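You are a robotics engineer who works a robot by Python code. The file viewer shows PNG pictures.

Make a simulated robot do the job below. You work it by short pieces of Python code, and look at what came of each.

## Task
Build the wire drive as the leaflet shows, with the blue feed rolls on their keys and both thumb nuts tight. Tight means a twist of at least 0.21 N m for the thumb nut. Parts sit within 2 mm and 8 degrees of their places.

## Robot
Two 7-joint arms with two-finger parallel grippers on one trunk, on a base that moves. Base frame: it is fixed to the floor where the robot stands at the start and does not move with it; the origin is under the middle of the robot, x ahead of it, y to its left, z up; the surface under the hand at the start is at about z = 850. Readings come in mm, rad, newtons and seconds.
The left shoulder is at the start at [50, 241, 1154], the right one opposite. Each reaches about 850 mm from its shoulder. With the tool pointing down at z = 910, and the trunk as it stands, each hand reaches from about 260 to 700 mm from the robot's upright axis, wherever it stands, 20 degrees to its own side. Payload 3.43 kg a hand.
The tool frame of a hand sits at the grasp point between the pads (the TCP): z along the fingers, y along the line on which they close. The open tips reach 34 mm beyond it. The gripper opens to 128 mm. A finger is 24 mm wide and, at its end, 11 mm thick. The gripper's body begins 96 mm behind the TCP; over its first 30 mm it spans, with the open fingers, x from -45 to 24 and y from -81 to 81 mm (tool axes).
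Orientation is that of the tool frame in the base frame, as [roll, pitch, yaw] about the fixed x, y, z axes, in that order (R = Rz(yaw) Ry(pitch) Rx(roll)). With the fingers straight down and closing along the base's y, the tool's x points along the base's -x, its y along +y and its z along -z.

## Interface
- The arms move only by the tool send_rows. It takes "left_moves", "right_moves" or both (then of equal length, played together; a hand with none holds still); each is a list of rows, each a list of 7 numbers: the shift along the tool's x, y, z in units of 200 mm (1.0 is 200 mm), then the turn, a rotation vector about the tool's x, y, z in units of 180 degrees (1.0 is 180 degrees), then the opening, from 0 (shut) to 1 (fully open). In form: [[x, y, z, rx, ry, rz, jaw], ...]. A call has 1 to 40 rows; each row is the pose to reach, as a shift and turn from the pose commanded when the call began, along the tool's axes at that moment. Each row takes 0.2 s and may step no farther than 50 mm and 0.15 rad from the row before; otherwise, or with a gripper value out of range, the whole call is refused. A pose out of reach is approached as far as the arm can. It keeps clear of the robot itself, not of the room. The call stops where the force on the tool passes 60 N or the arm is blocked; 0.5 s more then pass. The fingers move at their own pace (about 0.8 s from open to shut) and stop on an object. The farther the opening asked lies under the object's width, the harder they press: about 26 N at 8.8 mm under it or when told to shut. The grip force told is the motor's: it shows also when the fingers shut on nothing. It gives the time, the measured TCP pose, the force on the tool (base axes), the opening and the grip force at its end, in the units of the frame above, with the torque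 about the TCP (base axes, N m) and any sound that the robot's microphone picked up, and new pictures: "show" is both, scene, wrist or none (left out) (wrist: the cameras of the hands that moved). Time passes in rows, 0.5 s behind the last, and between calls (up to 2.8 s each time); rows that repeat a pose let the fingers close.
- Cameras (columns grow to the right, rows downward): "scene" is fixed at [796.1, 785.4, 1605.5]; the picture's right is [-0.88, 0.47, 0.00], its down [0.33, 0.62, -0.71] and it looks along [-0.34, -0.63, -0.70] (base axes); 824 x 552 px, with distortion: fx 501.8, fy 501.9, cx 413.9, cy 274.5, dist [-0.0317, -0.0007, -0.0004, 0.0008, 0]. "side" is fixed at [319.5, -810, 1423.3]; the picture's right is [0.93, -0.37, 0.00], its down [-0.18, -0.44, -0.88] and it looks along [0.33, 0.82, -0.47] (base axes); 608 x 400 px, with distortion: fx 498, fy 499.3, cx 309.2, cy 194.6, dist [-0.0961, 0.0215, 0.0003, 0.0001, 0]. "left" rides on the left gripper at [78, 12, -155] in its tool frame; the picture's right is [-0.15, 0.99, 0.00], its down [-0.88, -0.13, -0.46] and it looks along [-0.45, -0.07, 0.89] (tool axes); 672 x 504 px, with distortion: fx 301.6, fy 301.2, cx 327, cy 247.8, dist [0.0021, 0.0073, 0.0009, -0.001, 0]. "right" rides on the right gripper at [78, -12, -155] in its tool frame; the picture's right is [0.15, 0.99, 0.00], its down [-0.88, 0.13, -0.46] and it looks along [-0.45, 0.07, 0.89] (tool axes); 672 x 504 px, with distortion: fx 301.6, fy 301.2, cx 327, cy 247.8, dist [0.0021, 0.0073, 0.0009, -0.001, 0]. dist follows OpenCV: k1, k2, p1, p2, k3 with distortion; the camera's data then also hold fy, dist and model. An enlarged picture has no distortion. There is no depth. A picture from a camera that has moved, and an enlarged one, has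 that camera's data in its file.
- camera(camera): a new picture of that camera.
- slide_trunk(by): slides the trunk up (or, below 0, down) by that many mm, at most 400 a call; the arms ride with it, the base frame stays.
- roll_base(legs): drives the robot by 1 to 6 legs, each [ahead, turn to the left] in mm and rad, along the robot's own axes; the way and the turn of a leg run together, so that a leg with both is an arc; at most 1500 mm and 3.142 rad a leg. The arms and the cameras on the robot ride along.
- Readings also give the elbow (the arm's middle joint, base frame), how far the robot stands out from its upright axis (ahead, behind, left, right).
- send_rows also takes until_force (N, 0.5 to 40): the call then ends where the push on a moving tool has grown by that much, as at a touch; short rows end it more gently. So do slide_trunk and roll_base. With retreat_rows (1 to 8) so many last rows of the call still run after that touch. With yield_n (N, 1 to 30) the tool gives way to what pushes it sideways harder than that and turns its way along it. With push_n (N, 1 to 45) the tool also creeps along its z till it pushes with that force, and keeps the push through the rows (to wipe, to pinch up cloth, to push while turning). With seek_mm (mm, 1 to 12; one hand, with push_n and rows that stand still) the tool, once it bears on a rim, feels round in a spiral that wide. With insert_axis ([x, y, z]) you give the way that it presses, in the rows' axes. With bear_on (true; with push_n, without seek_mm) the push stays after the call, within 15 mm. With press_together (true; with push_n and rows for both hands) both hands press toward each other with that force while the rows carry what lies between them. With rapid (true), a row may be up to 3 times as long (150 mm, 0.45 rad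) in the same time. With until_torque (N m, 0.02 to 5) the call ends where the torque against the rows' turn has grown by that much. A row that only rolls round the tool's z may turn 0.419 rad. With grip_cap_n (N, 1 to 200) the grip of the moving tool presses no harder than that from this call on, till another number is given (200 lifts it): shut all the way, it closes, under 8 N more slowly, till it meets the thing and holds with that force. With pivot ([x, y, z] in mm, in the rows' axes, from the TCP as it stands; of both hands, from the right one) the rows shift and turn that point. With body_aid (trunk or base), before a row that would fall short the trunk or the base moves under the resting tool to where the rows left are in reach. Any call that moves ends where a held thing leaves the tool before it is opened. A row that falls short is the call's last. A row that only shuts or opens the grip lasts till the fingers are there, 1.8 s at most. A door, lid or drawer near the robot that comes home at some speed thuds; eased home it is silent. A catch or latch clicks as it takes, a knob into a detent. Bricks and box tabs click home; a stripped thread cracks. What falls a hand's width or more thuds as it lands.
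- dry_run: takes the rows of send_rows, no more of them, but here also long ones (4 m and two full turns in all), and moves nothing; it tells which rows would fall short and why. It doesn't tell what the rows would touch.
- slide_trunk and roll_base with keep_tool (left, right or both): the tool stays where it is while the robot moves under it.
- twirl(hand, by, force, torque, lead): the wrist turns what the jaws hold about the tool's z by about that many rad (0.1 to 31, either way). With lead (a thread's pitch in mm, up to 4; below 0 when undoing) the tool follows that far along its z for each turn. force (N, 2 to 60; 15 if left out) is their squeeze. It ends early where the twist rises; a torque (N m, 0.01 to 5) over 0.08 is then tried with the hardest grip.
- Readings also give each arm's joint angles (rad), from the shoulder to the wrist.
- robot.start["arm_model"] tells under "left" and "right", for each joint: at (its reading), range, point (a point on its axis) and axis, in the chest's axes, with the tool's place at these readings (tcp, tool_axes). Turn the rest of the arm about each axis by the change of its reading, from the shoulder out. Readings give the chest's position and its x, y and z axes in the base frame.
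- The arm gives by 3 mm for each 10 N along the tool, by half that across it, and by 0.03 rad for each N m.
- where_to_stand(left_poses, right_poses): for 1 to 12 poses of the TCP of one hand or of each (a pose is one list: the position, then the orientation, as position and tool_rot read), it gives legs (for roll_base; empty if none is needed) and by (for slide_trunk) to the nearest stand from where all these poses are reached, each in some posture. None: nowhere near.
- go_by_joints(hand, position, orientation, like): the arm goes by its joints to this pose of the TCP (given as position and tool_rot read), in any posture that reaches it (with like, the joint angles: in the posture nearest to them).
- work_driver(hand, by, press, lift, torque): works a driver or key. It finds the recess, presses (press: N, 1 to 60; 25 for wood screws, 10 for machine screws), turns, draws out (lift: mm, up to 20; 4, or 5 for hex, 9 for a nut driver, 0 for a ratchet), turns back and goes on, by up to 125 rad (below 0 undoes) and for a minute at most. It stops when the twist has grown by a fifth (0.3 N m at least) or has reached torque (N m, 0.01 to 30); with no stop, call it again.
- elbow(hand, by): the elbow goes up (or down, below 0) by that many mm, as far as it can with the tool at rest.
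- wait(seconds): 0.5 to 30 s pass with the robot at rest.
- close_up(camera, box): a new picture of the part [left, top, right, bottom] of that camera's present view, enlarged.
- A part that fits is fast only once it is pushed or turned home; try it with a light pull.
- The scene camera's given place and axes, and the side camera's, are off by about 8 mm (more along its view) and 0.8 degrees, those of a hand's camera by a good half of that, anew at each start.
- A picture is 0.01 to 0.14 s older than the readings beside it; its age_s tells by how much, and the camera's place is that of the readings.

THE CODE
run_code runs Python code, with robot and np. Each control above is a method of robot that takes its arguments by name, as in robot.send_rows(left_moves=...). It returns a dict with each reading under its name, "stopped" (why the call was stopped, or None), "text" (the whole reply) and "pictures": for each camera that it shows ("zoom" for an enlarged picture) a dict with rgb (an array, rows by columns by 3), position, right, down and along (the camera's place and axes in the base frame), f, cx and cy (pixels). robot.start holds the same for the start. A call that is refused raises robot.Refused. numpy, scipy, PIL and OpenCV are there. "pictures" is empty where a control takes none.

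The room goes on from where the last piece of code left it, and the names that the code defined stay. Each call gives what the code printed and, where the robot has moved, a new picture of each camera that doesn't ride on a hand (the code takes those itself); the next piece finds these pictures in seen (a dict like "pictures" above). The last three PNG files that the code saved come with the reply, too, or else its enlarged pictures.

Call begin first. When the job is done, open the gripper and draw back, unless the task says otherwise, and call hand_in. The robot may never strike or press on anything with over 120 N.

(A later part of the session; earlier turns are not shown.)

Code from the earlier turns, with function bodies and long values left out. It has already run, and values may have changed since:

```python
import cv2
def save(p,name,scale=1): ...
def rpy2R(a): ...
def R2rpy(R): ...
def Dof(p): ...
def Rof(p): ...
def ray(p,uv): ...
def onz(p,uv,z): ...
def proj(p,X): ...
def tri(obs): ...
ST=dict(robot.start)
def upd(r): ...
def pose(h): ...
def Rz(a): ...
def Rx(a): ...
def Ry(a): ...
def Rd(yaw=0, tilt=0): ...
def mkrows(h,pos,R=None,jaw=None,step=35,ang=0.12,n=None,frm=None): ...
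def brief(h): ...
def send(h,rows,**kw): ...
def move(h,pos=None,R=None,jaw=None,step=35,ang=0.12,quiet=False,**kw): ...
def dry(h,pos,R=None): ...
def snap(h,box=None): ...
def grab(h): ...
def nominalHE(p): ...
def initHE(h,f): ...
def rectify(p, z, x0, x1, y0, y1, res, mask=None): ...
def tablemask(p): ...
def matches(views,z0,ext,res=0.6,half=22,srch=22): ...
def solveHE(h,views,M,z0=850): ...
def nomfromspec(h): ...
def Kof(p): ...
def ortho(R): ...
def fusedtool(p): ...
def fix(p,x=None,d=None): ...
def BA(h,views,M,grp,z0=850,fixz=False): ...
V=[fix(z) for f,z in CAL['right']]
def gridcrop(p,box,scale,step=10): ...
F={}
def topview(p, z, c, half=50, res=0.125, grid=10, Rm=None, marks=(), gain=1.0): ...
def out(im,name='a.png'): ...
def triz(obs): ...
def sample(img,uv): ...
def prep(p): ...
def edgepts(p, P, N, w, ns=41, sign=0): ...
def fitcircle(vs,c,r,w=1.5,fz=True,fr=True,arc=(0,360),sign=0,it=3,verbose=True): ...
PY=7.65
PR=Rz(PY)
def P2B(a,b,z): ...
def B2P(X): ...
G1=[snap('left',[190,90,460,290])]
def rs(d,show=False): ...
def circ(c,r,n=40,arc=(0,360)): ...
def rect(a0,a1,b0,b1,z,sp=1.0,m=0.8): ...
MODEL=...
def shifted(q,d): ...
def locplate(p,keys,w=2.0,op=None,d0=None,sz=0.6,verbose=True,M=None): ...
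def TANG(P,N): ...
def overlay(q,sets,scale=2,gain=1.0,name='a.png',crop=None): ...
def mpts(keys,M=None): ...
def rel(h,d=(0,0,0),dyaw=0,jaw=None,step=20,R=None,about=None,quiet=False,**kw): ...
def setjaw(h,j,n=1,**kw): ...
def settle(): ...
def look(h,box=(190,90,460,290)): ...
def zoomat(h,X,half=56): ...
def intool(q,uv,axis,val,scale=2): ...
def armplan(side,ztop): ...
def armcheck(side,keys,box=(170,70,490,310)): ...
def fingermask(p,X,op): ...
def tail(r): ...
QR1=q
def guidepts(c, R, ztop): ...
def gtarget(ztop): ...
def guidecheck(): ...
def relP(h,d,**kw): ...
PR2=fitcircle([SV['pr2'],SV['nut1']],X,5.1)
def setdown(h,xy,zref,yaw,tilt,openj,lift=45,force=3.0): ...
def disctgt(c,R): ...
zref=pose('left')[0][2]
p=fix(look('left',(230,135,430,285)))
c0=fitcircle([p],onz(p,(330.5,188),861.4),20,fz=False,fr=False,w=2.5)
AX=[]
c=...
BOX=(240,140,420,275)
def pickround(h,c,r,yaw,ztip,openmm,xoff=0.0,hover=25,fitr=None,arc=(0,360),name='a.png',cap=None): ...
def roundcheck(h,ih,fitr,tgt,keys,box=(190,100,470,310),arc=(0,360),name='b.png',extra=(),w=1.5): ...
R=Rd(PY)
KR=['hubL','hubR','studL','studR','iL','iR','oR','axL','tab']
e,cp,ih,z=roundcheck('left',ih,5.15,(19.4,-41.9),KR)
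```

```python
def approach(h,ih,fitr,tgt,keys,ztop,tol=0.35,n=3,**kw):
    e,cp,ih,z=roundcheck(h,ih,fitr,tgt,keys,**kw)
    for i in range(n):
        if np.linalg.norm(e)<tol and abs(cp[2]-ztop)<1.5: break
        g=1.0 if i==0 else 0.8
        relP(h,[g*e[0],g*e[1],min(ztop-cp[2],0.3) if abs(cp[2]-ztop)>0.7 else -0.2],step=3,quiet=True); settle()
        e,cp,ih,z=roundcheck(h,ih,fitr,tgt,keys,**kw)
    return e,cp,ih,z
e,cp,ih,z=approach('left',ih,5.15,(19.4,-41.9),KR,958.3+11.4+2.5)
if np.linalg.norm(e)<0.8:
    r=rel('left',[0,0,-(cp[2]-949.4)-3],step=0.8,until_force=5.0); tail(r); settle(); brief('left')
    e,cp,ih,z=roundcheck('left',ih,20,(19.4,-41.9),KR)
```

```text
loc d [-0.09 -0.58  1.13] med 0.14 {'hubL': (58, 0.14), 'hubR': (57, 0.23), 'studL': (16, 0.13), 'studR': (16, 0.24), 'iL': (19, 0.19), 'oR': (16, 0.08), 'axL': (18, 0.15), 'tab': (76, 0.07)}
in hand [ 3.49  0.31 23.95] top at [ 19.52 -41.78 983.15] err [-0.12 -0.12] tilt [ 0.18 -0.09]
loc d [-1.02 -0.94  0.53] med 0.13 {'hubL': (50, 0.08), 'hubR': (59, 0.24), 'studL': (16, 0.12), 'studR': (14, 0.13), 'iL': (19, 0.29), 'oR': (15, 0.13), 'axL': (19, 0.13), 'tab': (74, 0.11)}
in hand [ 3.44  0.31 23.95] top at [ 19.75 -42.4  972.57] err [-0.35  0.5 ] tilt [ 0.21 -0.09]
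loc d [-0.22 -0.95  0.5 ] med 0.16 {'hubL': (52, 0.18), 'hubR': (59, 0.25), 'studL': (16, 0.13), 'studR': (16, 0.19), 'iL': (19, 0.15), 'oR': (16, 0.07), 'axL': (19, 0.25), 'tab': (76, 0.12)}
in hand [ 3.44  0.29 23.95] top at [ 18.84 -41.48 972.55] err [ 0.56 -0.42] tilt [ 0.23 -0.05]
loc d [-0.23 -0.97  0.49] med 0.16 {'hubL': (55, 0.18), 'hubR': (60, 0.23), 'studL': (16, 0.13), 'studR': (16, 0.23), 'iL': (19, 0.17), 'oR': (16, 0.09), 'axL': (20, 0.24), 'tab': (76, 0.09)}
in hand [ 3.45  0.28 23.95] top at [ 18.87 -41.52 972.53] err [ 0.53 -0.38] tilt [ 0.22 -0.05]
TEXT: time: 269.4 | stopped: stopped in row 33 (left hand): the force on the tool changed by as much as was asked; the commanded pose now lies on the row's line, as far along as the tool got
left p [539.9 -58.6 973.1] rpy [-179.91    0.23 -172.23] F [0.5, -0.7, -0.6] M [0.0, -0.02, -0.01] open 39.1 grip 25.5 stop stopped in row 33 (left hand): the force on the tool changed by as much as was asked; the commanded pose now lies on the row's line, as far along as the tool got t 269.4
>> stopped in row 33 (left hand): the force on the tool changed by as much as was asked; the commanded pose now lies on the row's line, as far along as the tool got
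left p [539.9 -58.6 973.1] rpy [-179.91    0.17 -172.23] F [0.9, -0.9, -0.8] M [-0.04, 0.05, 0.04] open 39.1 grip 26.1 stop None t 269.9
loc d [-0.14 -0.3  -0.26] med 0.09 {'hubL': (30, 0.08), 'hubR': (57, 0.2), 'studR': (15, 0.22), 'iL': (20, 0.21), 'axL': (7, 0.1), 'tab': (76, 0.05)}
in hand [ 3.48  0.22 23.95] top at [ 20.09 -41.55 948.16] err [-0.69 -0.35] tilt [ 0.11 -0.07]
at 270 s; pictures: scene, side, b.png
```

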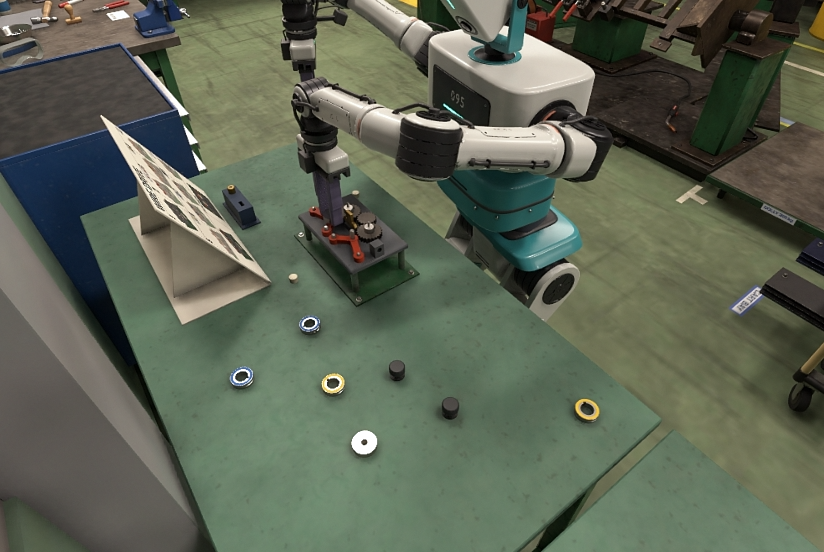

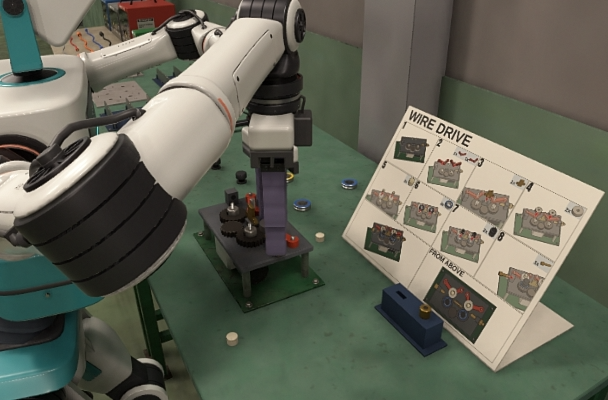

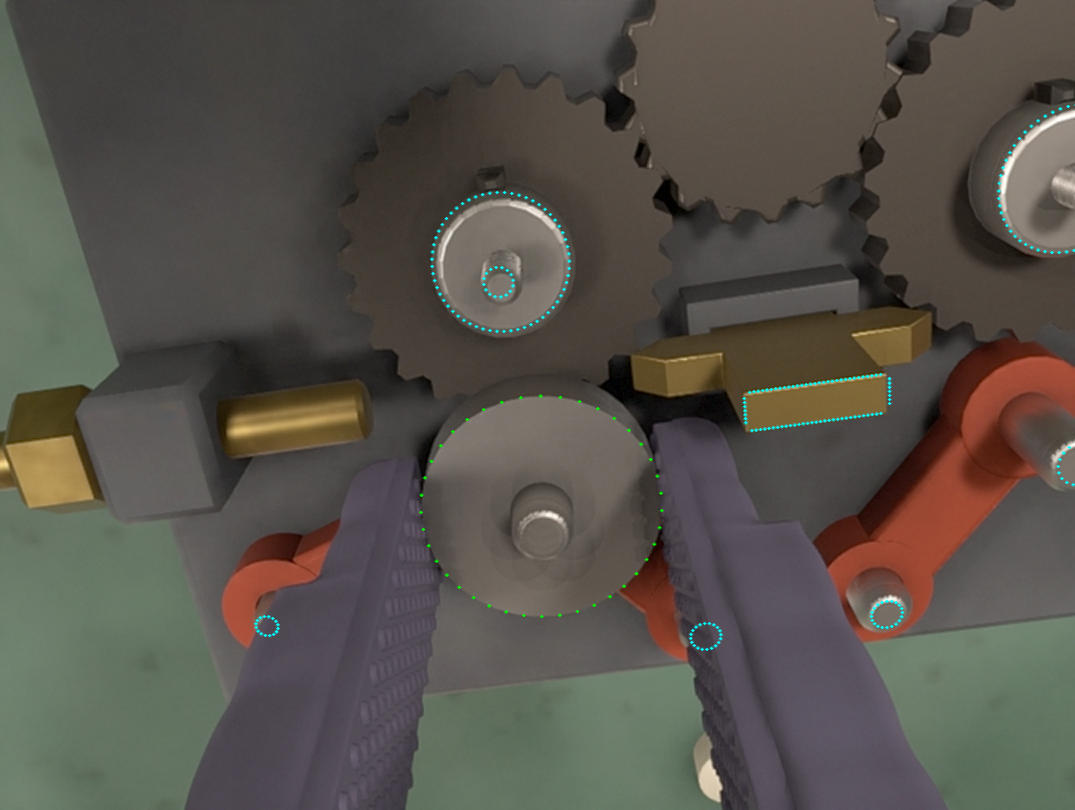

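```python
r=rel('left',[0,0,-3],step=0.5,until_force=8.0); tail(r)
rel('left',[0,0,2],quiet=True)
setjaw('left',47/128,n=2)
rel('left',[0,0,30],step=6,quiet=True); rel('left',[0,0,45],step=20,quiet=True)
move('left',[640,350,1030],Rd(PY),quiet=True)
ih=pickround('left',PR2,20,PY,853,56,xoff=3,fitr=5.15)
rel('left',[0,0,20],step=5,quiet=True); move('left',[640,350,1040],step=25,quiet=True)
R=Rd(PY)
move('left',P2B(19.3,42,1015)-R@ih,R,step=25,quiet=True)
move('left',P2B(19.3,42,984)-R@ih,R,step=8); settle()
KL=['hubL','hubR','studL','studR','iL','iR','oL','axR','tab','block']
e,cp,ih,z=approach('left',ih,5.15,(19.3,42),KL,958.3+11.4+2.5,n=1)
```

```text
left p [539.9 -58.6 973. ] rpy [-179.91    0.17 -172.23] F [1.5, 0.3, 6.7] M [0.09, 0.07, 0.02] open 39.1 grip 25.7 stop None t 271.3
left p [540.2 -58.3 971.5] rpy [-180.02    0.11 -172.63] F [0.2, 0.2, 0.3] M [0.0, -0.03, -0.01] open 47.5 grip 0.0 stop None t 272.5
circle [680.8  410.46 861.41   5.15] medres 0.03 72
left p [683.4 411.4 885.5] rpy [ 179.91    0.06 -172.29] F [0.1, -0.1, -0.5] M [-0.05, -0.02, 0.03] open 56.1 grip 0.1 stop None t 282.6
left p [683.4 411.4 885.6] rpy [ 179.91    0.06 -172.29] F [-0.3, -0.5, 0.2] M [0.02, 0.01, -0.02] open 38.4 grip 25.8 stop None t 284.3
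circle [680.09 410.35 861.41   5.15] medres 0.04 72
in hand [ 3.61  0.25 25.17] tcp [683.68 410.55 886.59]
left p [ 528.8   25.1 1008.5] rpy [ 179.85    0.   -172.75] F [-0.3, -0.1, -0.8] M [0.01, -0.03, -0.02] open 38.4 grip 26.0 stop None t 292.1
loc d [-0.59 -0.26  0.8 ] med 0.12 {'hubL': (60, 0.16), 'hubR': (48, 0.28), 'studL': (16, 0.07), 'studR': (16, 0.16), 'oL': (16, 0.15), 'axR': (20, 0.09), 'tab': (76, 0.05), 'block': (73, 0.16)}
in hand [ 3.62  0.28 25.17] top at [ 18.81  42.68 983.73] err [ 0.49 -0.68] tilt [0.04 0.17]
loc d [ 0.01 -0.09  0.79] med 0.11 {'hubL': (60, 0.16), 'hubR': (42, 0.27), 'studL': (16, 0.12), 'studR': (10, 0.26), 'oL': (15, 0.16), 'axR': (20, 0.12), 'tab': (76, 0.04), 'block': (72, 0.11)}
in hand [ 3.6   0.26 25.17] top at [ 19.5   41.3  972.21] err [-0.2  0.7] tilt [0.   0.13]
at 294 s; pictures: scene, side, a.png, b.png
```

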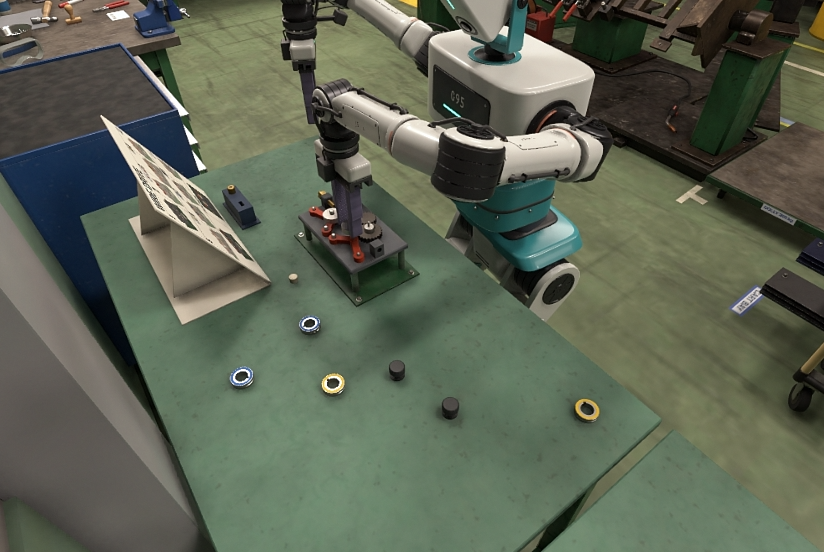

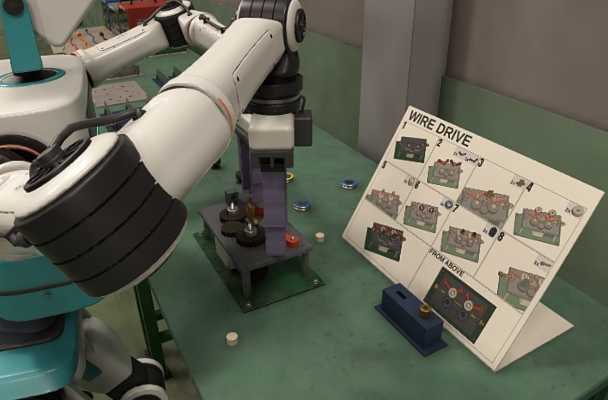

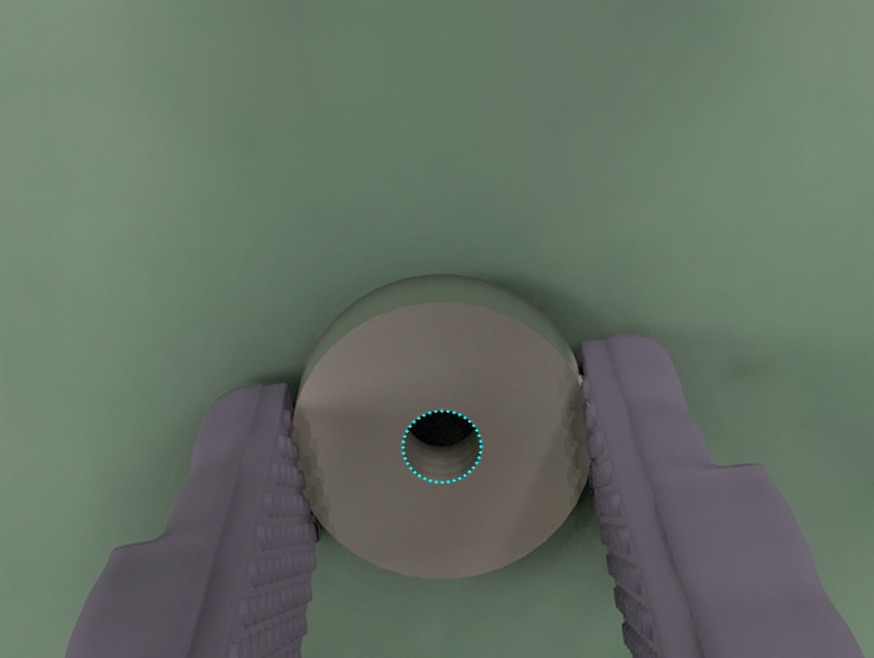

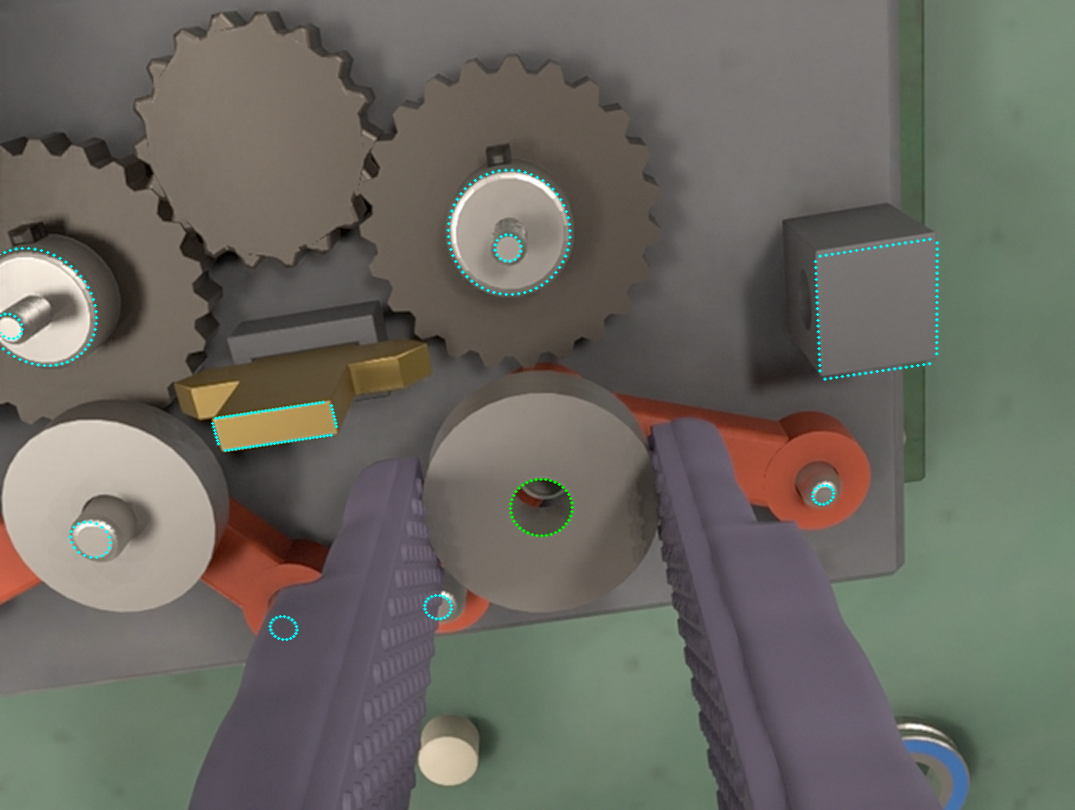

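```python
relP('left',[-0.1,0.35,-1],quiet=True)
r=rel('left',[0,0,-(cp[2]-1-949.4)-3],step=0.8,until_force=5.0); tail(r); settle()
e,cp,ih,z=roundcheck('left',ih,20,(19.3,42),KL)
if cp[2]<950.5:
    r=rel('left',[0,0,-3],step=0.5,until_force=8.0); tail(r)
    rel('left',[0,0,2],quiet=True)
    setjaw('left',47/128,n=2)
    rel('left',[0,0,30],step=6,quiet=True); rel('left',[0,0,35],step=20,quiet=True)
    move('left',[650,0,1000],Rd(PY),jaw=0.3,quiet=True); settle()
    p=fix(look('left',BOX)); save(p,'a.png',1.5); C1=p
```

```text
TEXT: time: 301.7 | stopped: stopped in row 32 (left hand): the force on the tool changed by as much as was asked; the commanded pose now lies on the row's line, as far along as the tool got
left p [529.   24.2 975.3] rpy [ 179.85    0.11 -172.75] F [0.6, 0.2, 0.5] M [0.01, -0.06, -0.02] open 38.4 grip 26.1 stop stopped in row 32 (left hand): the force on the tool changed by as much as was asked; the commanded pose now lies on the row's line, as far along as the tool got t 301.7
>> stopped in row 32 (left hand): the force on the tool changed by as much as was asked; the commanded pose now lies on the row's line, as far along as the tool got
loc d [-0.07 -0.27  0.19] med 0.12 {'hubL': (60, 0.2), 'hubR': (22, 0.16), 'studL': (16, 0.08), 'oL': (16, 0.16), 'axR': (20, 0.09), 'tab': (76, 0.07), 'block': (73, 0.13)}
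in hand [ 3.61  0.23 25.17] top at [ 19.85  41.46 949.46] err [-0.55  0.54] tilt [0.09 0.14]
left p [529.   24.2 975.3] rpy [ 179.85    0.11 -172.75] F [0.4, 0.2, 4.8] M [0.05, 0.04, 0.0] open 38.4 grip 25.7 stop None t 303.5
left p [528.4  24.1 973.4] rpy [ 179.85    0.11 -172.75] F [0.0, 0.0, 0.4] M [-0.06, 0.02, 0.01] open 47.4 grip 0.0 stop None t 305.1
at 309 s; pictures: scene, side, b.png, a.png
```

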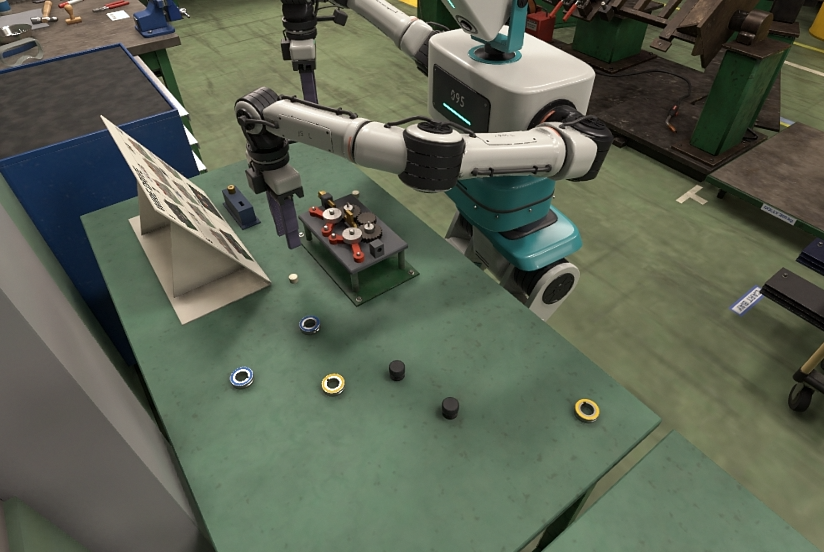

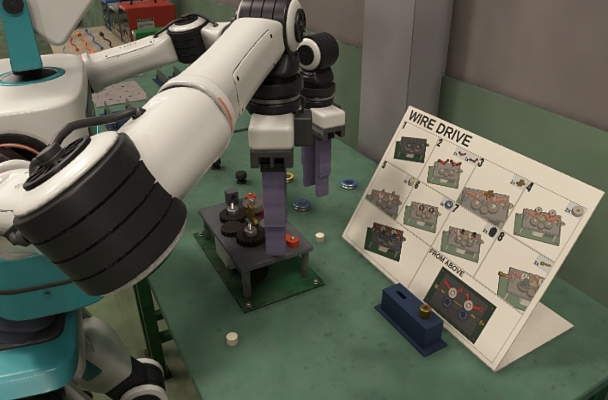

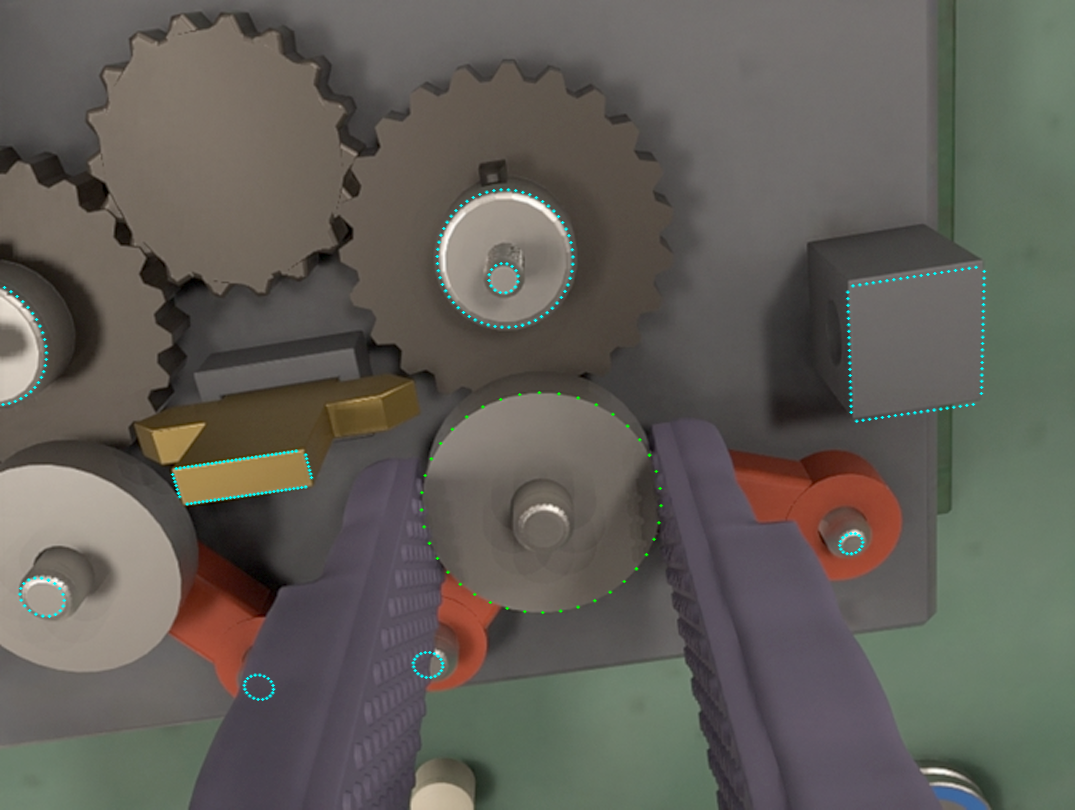

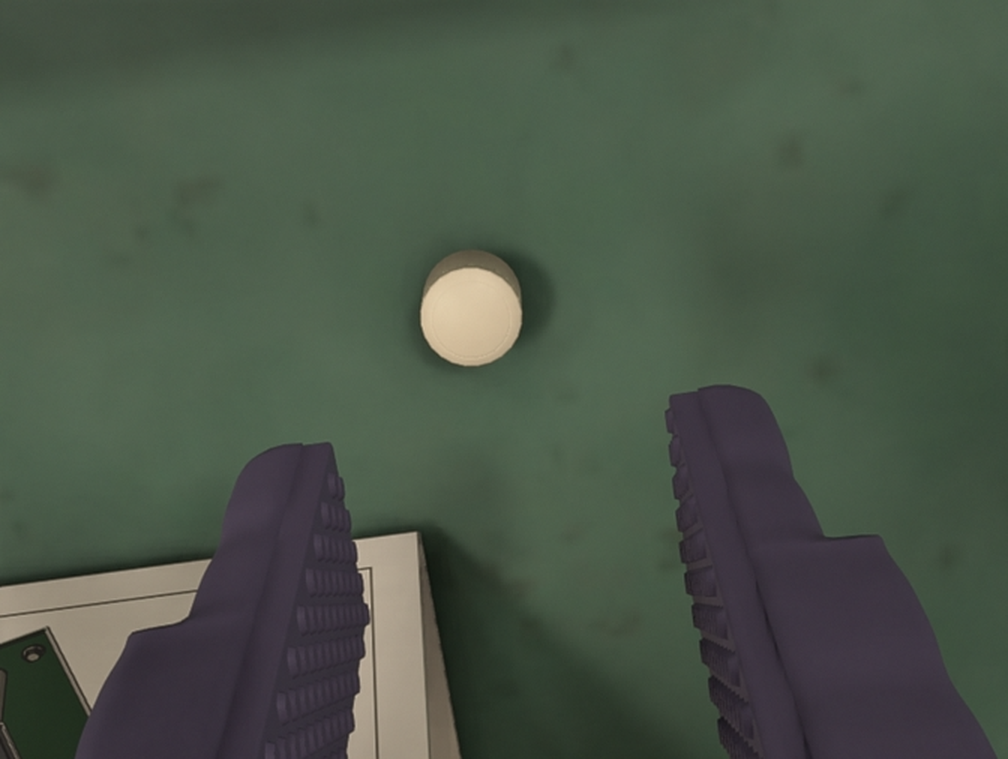

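```python
c=fitcircle([V[4],V[8],V[9],C1,fix(G1[0]),QR1],F['cap1']+[0,0,1],8.6,w=1.0)
CAP=c.copy()
overlay(C1,[(circ(c[:3],c[3])[0],(0,255,255)),(circ(np.r_[c[:2],850],c[3])[0],(0,255,0))],scale=2)
r=robot.close_up(camera='side',box=[182,305,282,370]); ZS=r['pictures']['zoom']; save(ZS,'b.png',1.5)
X=onz(ZS,(304,190),857); print(X, np.linalg.norm(X-ZS['position'])/ZS['f'], ray(ZS,(304,190)))
```

```text
circle [657.56  -5.8  861.74   9.22] medres 0.09 358
[ 419.75 -226.24  857.  ] 0.2794327456535096 [[ 0.12  0.71 -0.69]]
at 309 s; pictures: a.png, b.png
```

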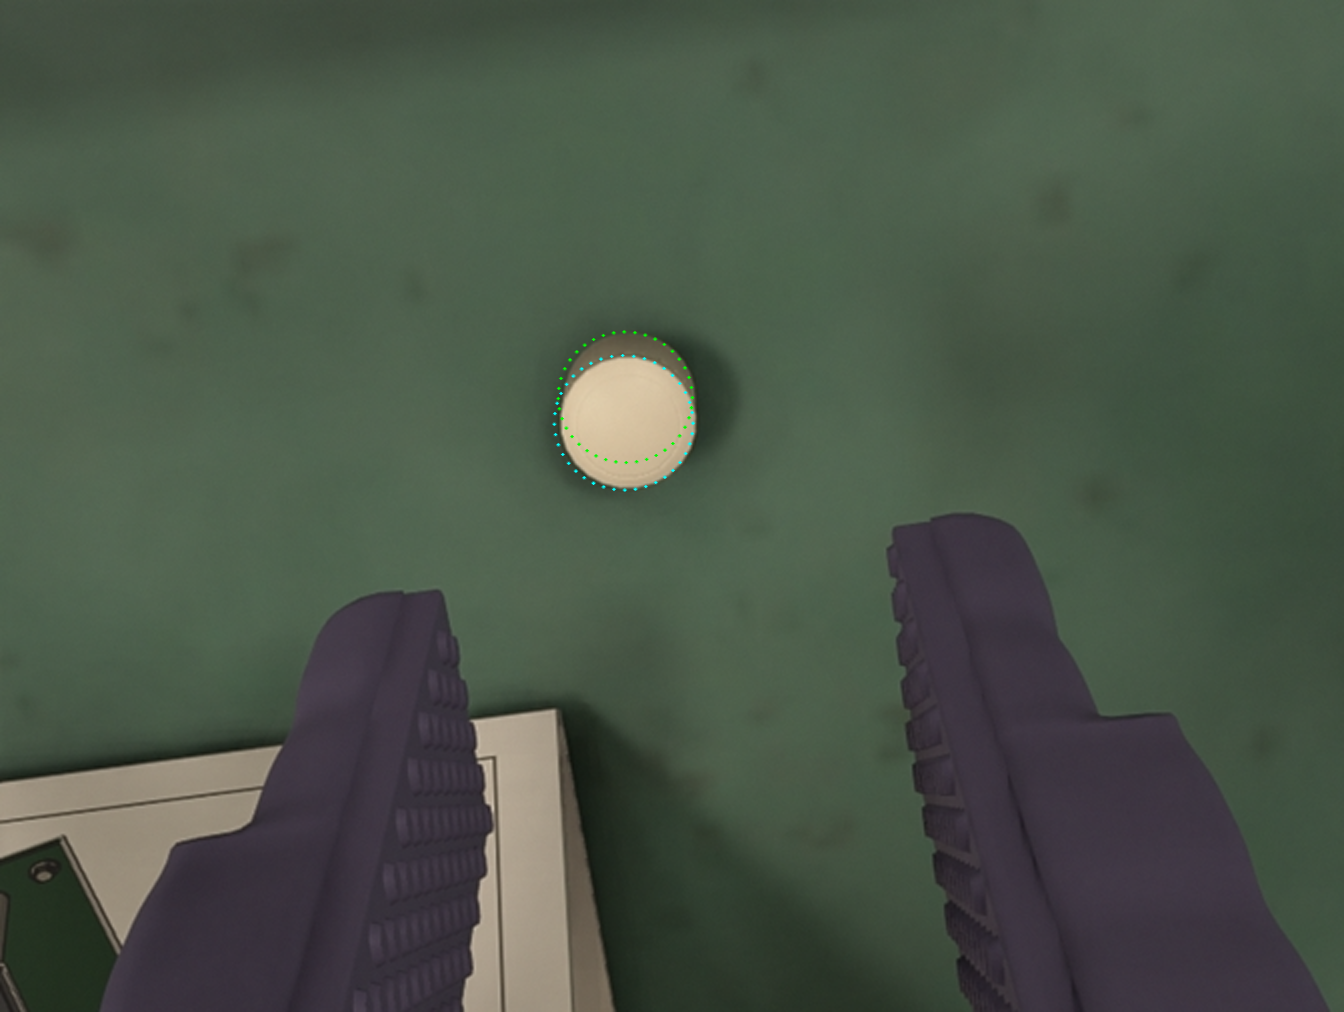

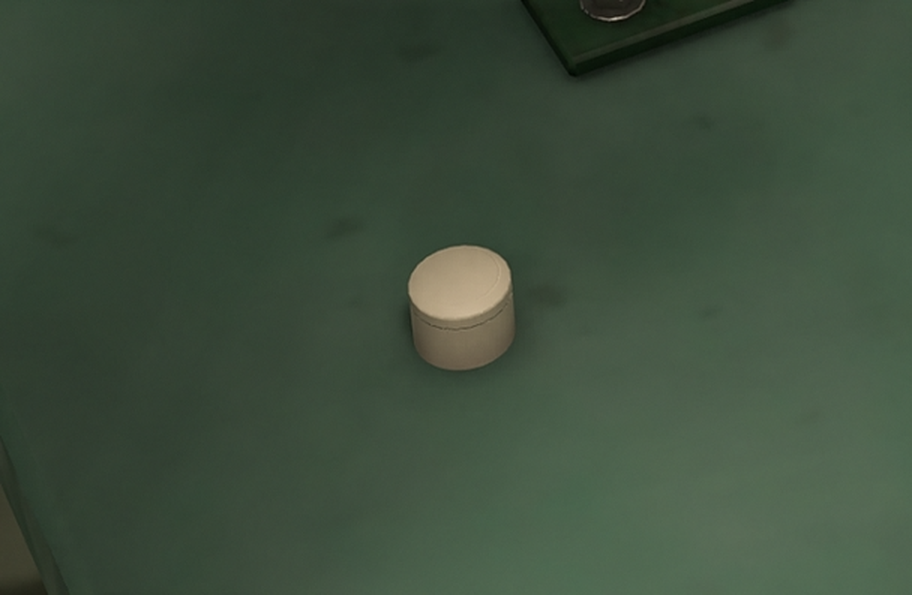

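```python
ih=pickround('left',CAP,9.1,PY,853.5,34,xoff=0,fitr=9.1)
rel('left',[0,0,30],step=6,quiet=True); rel('left',[0,0,130],step=25,quiet=True)
R=Rd(PY)
move('left',P2B(19.5,41.8,1010)-R@ih,R,step=25,quiet=True)
move('left',P2B(19.5,41.8,990)-R@ih,R,step=8); settle()
KL=['hubL','hubR','studL','studR','iL','iR','oL','axR','tab','block']
e,cp,ih,z=roundcheck('left',ih,9.1,(19.5,41.8),KL)
c=fitcircle([z],P2B(19.5,41.8,949.4),20,fz=False,fr=False,w=1.0,arc=(PY+130,PY+230)); print(B2P(c))
overlay(z,[(circ(c[:3],20)[0],(0,255,255)),(circ(P2B(19.5,41.8,958.3),3.6)[0],(0,255,0))],gain=1.4,scale=1.5,name='c.png');
```

```text
circle [658.13  -5.9  861.74   9.1 ] medres 0.09 72
left p [657.8  -4.2 887.1] rpy [-179.79    0.   -172.63] F [0.2, -0.5, -0.4] M [-0.02, -0.01, 0.03] open 34.2 grip 0.0 stop None t 313.3
left p [657.7  -4.4 887.3] rpy [-179.79    0.   -172.63] F [0.0, -0.6, 0.4] M [-0.01, 0.02, 0.03] open 17.0 grip 26.0 stop None t 314.8
circle [657.45  -5.21 861.74   9.1 ] medres 0.14 71
in hand [ 0.35  0.12 25.  ] tcp [657.86  -5.19 886.74]
left p [ 525.5   23.  1014.8] rpy [ 179.97   -0.23 -172.23] F [0.2, -0.1, -0.3] M [0.0, 0.02, -0.02] open 17.0 grip 25.4 stop None t 320.9
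loc d [-0.33 -0.56  1.31] med 0.12 {'hubL': (60, 0.11), 'hubR': (56, 0.26), 'studL': (16, 0.07), 'studR': (16, 0.23), 'iR': (20, 0.17), 'oL': (16, 0.14), 'axR': (20, 0.15), 'tab': (76, 0.04), 'block': (76, 0.13)}
in hand [ 0.37  0.38 25.  ] top at [ 18.94  41.07 990.97] err [0.56 0.73] tilt [-0.18  0.14]
circle [525.36  23.59 949.4   20.  ] medres 0.02 72
[ 19.8   41.48 949.4 ]
at 321 s; pictures: scene, side, a.png, b.png, c.png
```

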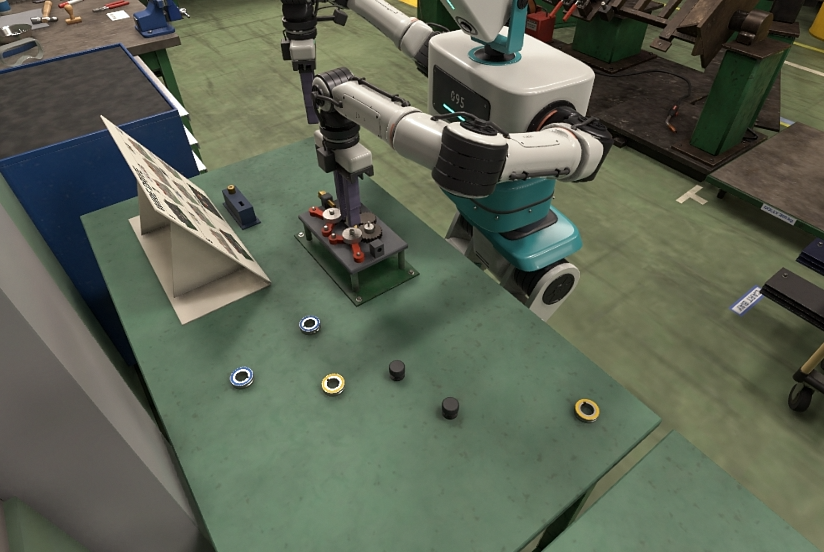

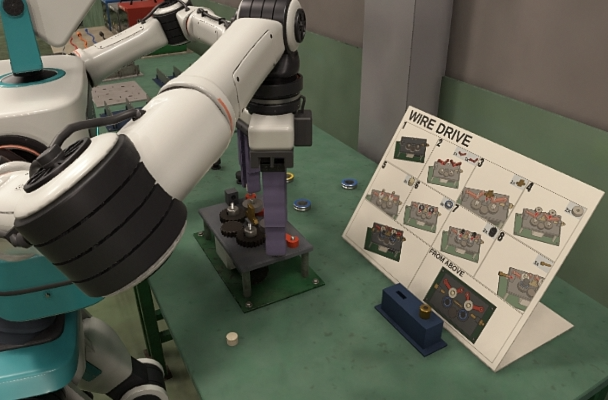

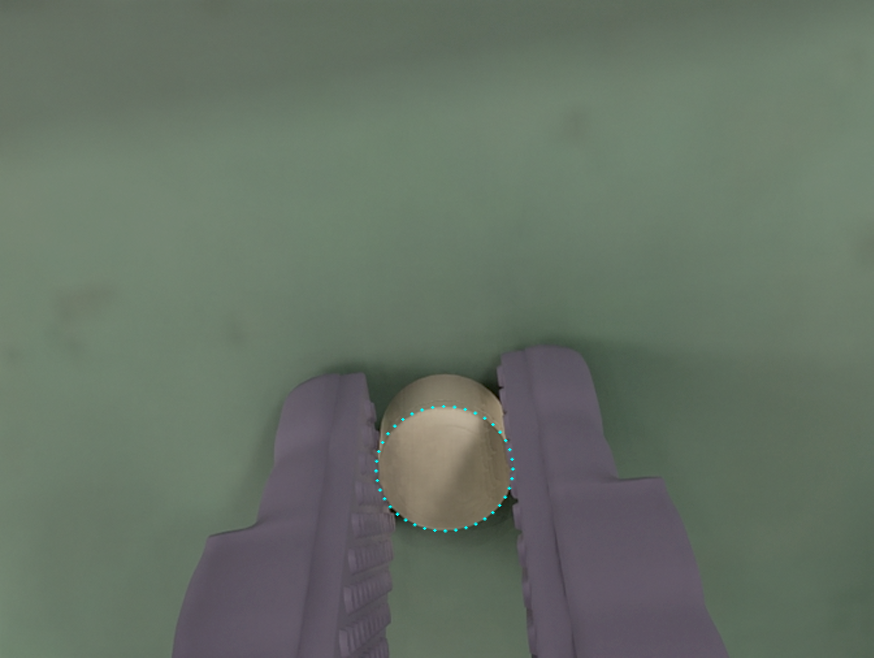

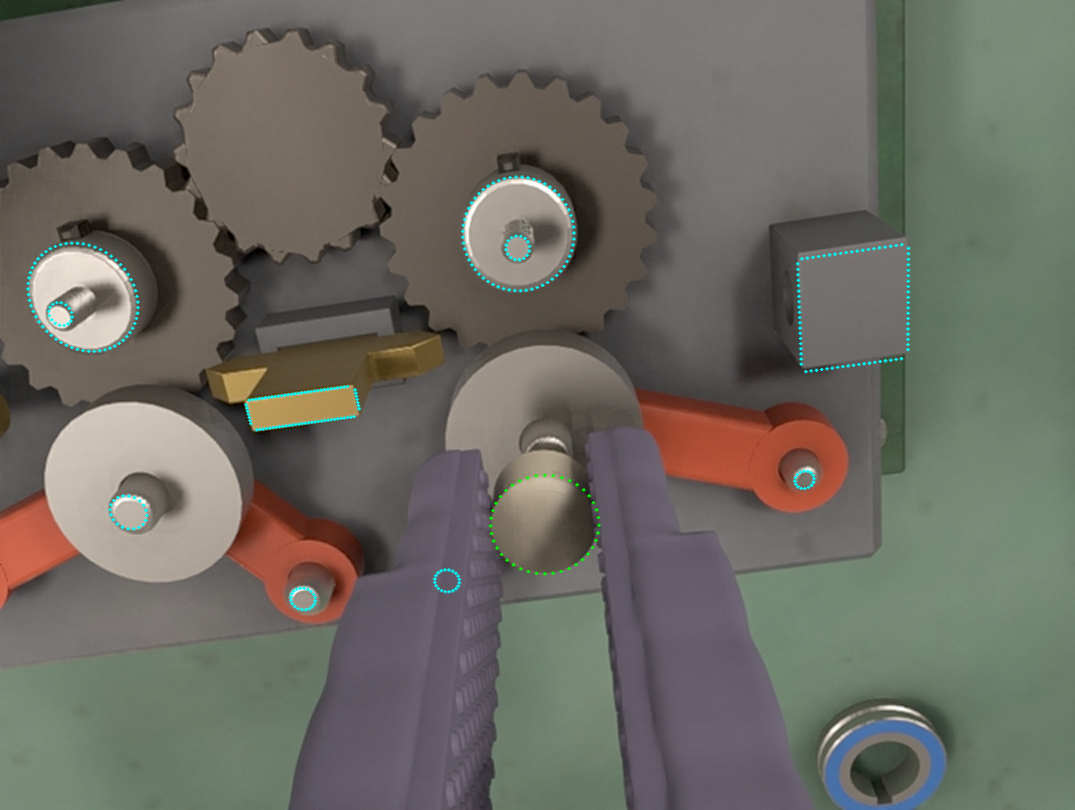

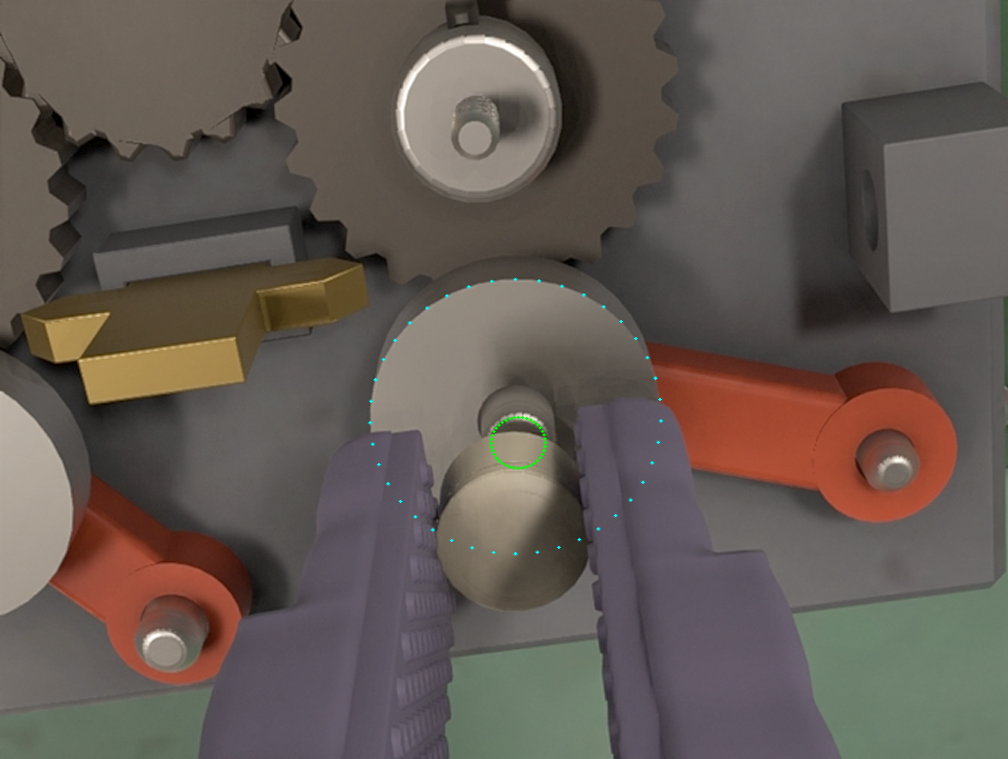

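```python
TG=(19.7,41.7)
e,cp,ih,z=approach('left',ih,9.1,TG,KL,972.5,n=2,tol=0.5)
r=rel('left',[0,0,-14],step=0.6,until_force=4.0); tail(r); settle()
e,cp,ih,z=roundcheck('left',ih,9.1,TG,KL)
r=robot.close_up(camera='scene',box=[300,180,420,260]); save(r['pictures']['zoom'],'c.png',1.2)
```

```text
loc d [-0.38 -0.61  1.48] med 0.13 {'hubL': (60, 0.12), 'hubR': (57, 0.25), 'studL': (16, 0.09), 'studR': (16, 0.19), 'iR': (19, 0.2), 'oL': (15, 0.13), 'axR': (20, 0.14), 'tab': (76, 0.06), 'block': (74, 0.12)}
in hand [ 0.38  0.42 25.  ] top at [ 18.87  41.06 991.14] err [0.83 0.64] tilt [-0.18  0.14]
loc d [-0.06  0.05  0.97] med 0.12 {'hubL': (60, 0.18), 'hubR': (40, 0.26), 'studL': (16, 0.1), 'studR': (11, 0.25), 'iR': (20, 0.11), 'oL': (16, 0.12), 'axR': (20, 0.14), 'tab': (76, 0.05), 'block': (73, 0.17)}
in hand [ 0.27  0.02 25.  ] top at [ 20.08  41.38 971.61] err [-0.38  0.32] tilt [-0.14  0.11]
TEXT: time: 328.6 | stopped: stopped in row 23 (left hand): the force on the tool changed by as much as was asked; the commanded pose now lies on the row's line, as far along as the tool got
left p [525.2  25.3 986.3] rpy [ 179.85   -0.06 -172.  ] F [-0.3, 1.5, 1.4] M [-0.03, 0.01, -0.01] open 17.0 grip 25.8 stop stopped in row 23 (left hand): the force on the tool changed by as much as was asked; the commanded pose now lies on the row's line, as far along as the tool got t 328.6
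>> heard: snap | stopped in row 23 (left hand): the force on the tool changed by as much as was asked; the commanded pose now lies on the row's line, as far along as the tool got
loc d [ 0.34 -1.35  0.39] med 0.13 {'hubL': (60, 0.16), 'hubR': (33, 0.21), 'studL': (16, 0.1), 'iR': (20, 0.18), 'oL': (16, 0.16), 'axR': (20, 0.14), 'tab': (76, 0.05), 'block': (75, 0.19)}
in hand [ 0.31  0.43 25.  ] top at [ 19.9   42.02 961.46] err [-0.2  -0.32] tilt [-0.1   0.09]
at 329 s; pictures: scene, side, b.png, c.png
```

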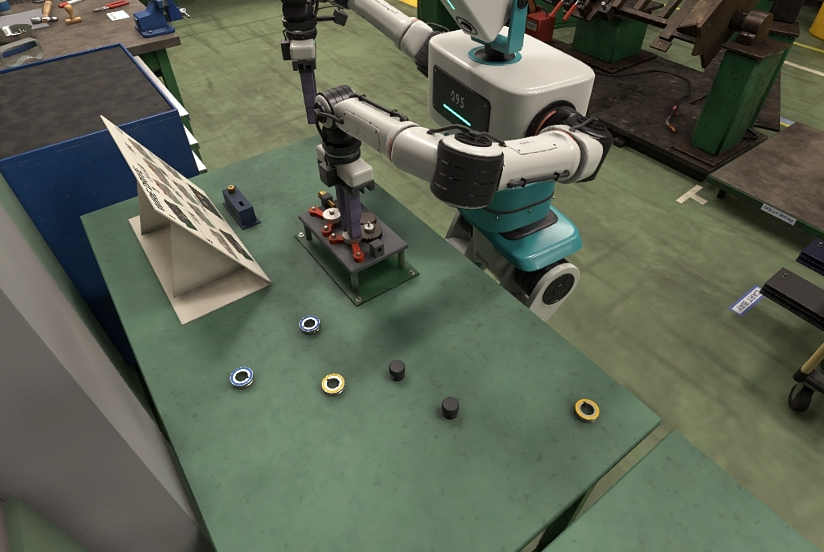

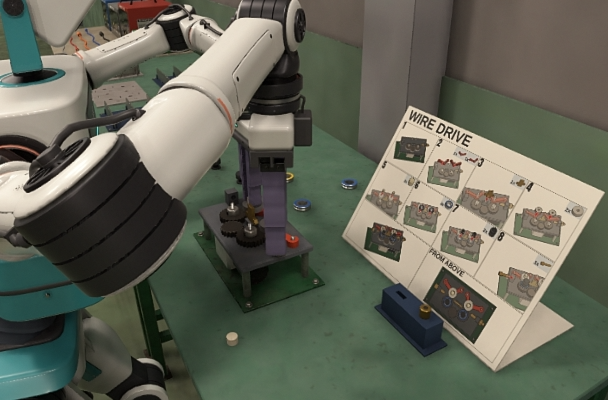

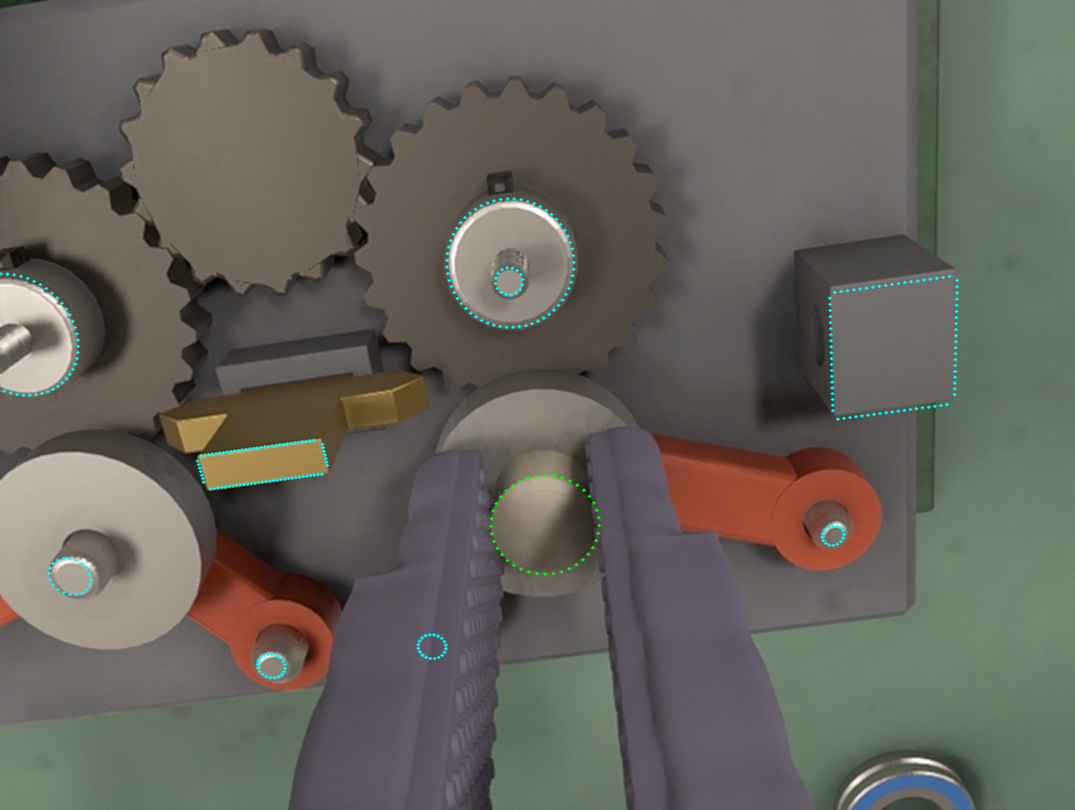

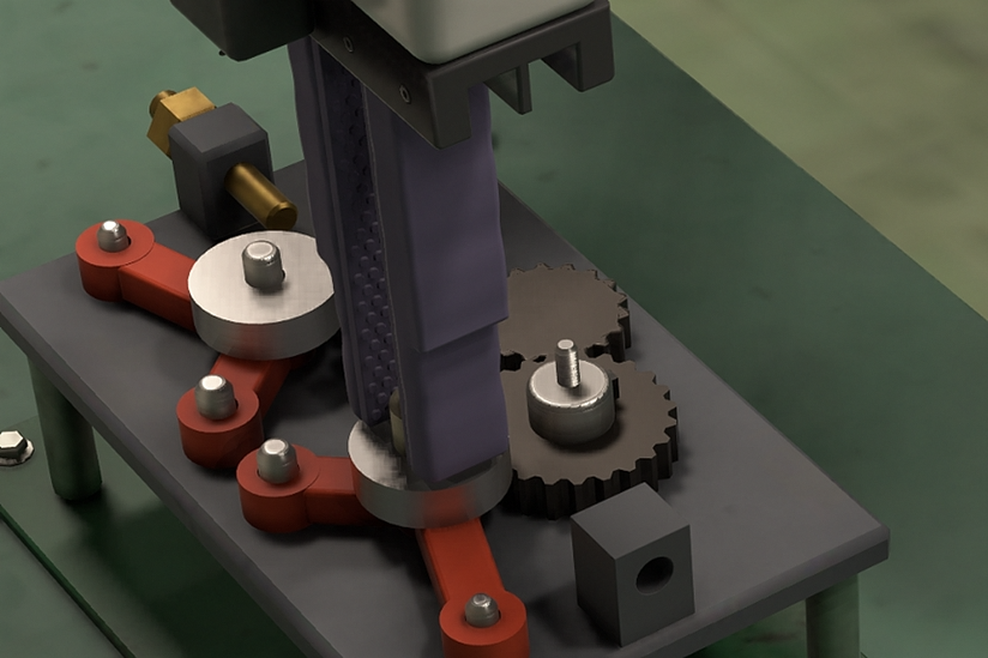

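```python
r=rel('left',[0,0,-4],step=0.5,until_force=10.0); tail(r)
rel('left',[0,0,3],quiet=True)
setjaw('left',28/128,n=2)
rel('left',[0,0,30],step=6,quiet=True); rel('left',[0,0,45],step=20,quiet=True)
move('left',[560,330,1060],Rd(0),quiet=True)
move('right',[425,-230,1000],Rd(PY),jaw=0.3); settle()
p=fix(look('right',BOX)); save(p,'a.png',1.5)
g=p['rgb'].astype(int); m=((g[...,0]>g[...,1]-3)&(g[...,0]>170)&(g[...,2]>130)).astype(np.uint8)
n,lab,st,cen=cv2.connectedComponentsWithStats(m); k=1+st[1:,4].argmax(); X=onz(p,cen[k],860); print(X,st[k])
```

```text
left p [525.2  25.3 986.2] rpy [ 179.91   -0.11 -172.  ] F [0.0, 1.6, 10.2] M [0.03, -0.03, 0.0] open 17.0 grip 26.5 stop None t 330.8
left p [525.9  23.7 985.7] rpy [ 179.79   -0.23 -172.  ] F [0.3, -0.5, -0.7] M [-0.02, -0.01, -0.02] open 28.0 grip 0.1 stop None t 332.4
right p [ 422.7 -231.3 1001.8] rpy [-179.91   -0.4  -172.52] F [0.2, -0.2, -0.5] M [0.04, 0.01, 0.0] open 39.1 grip 0.1 stop None t 338.7
[ 416.16 -227.04  860.  ] [ 317   77   70   78 4159]
at 339 s; pictures: scene, side, a.png
```

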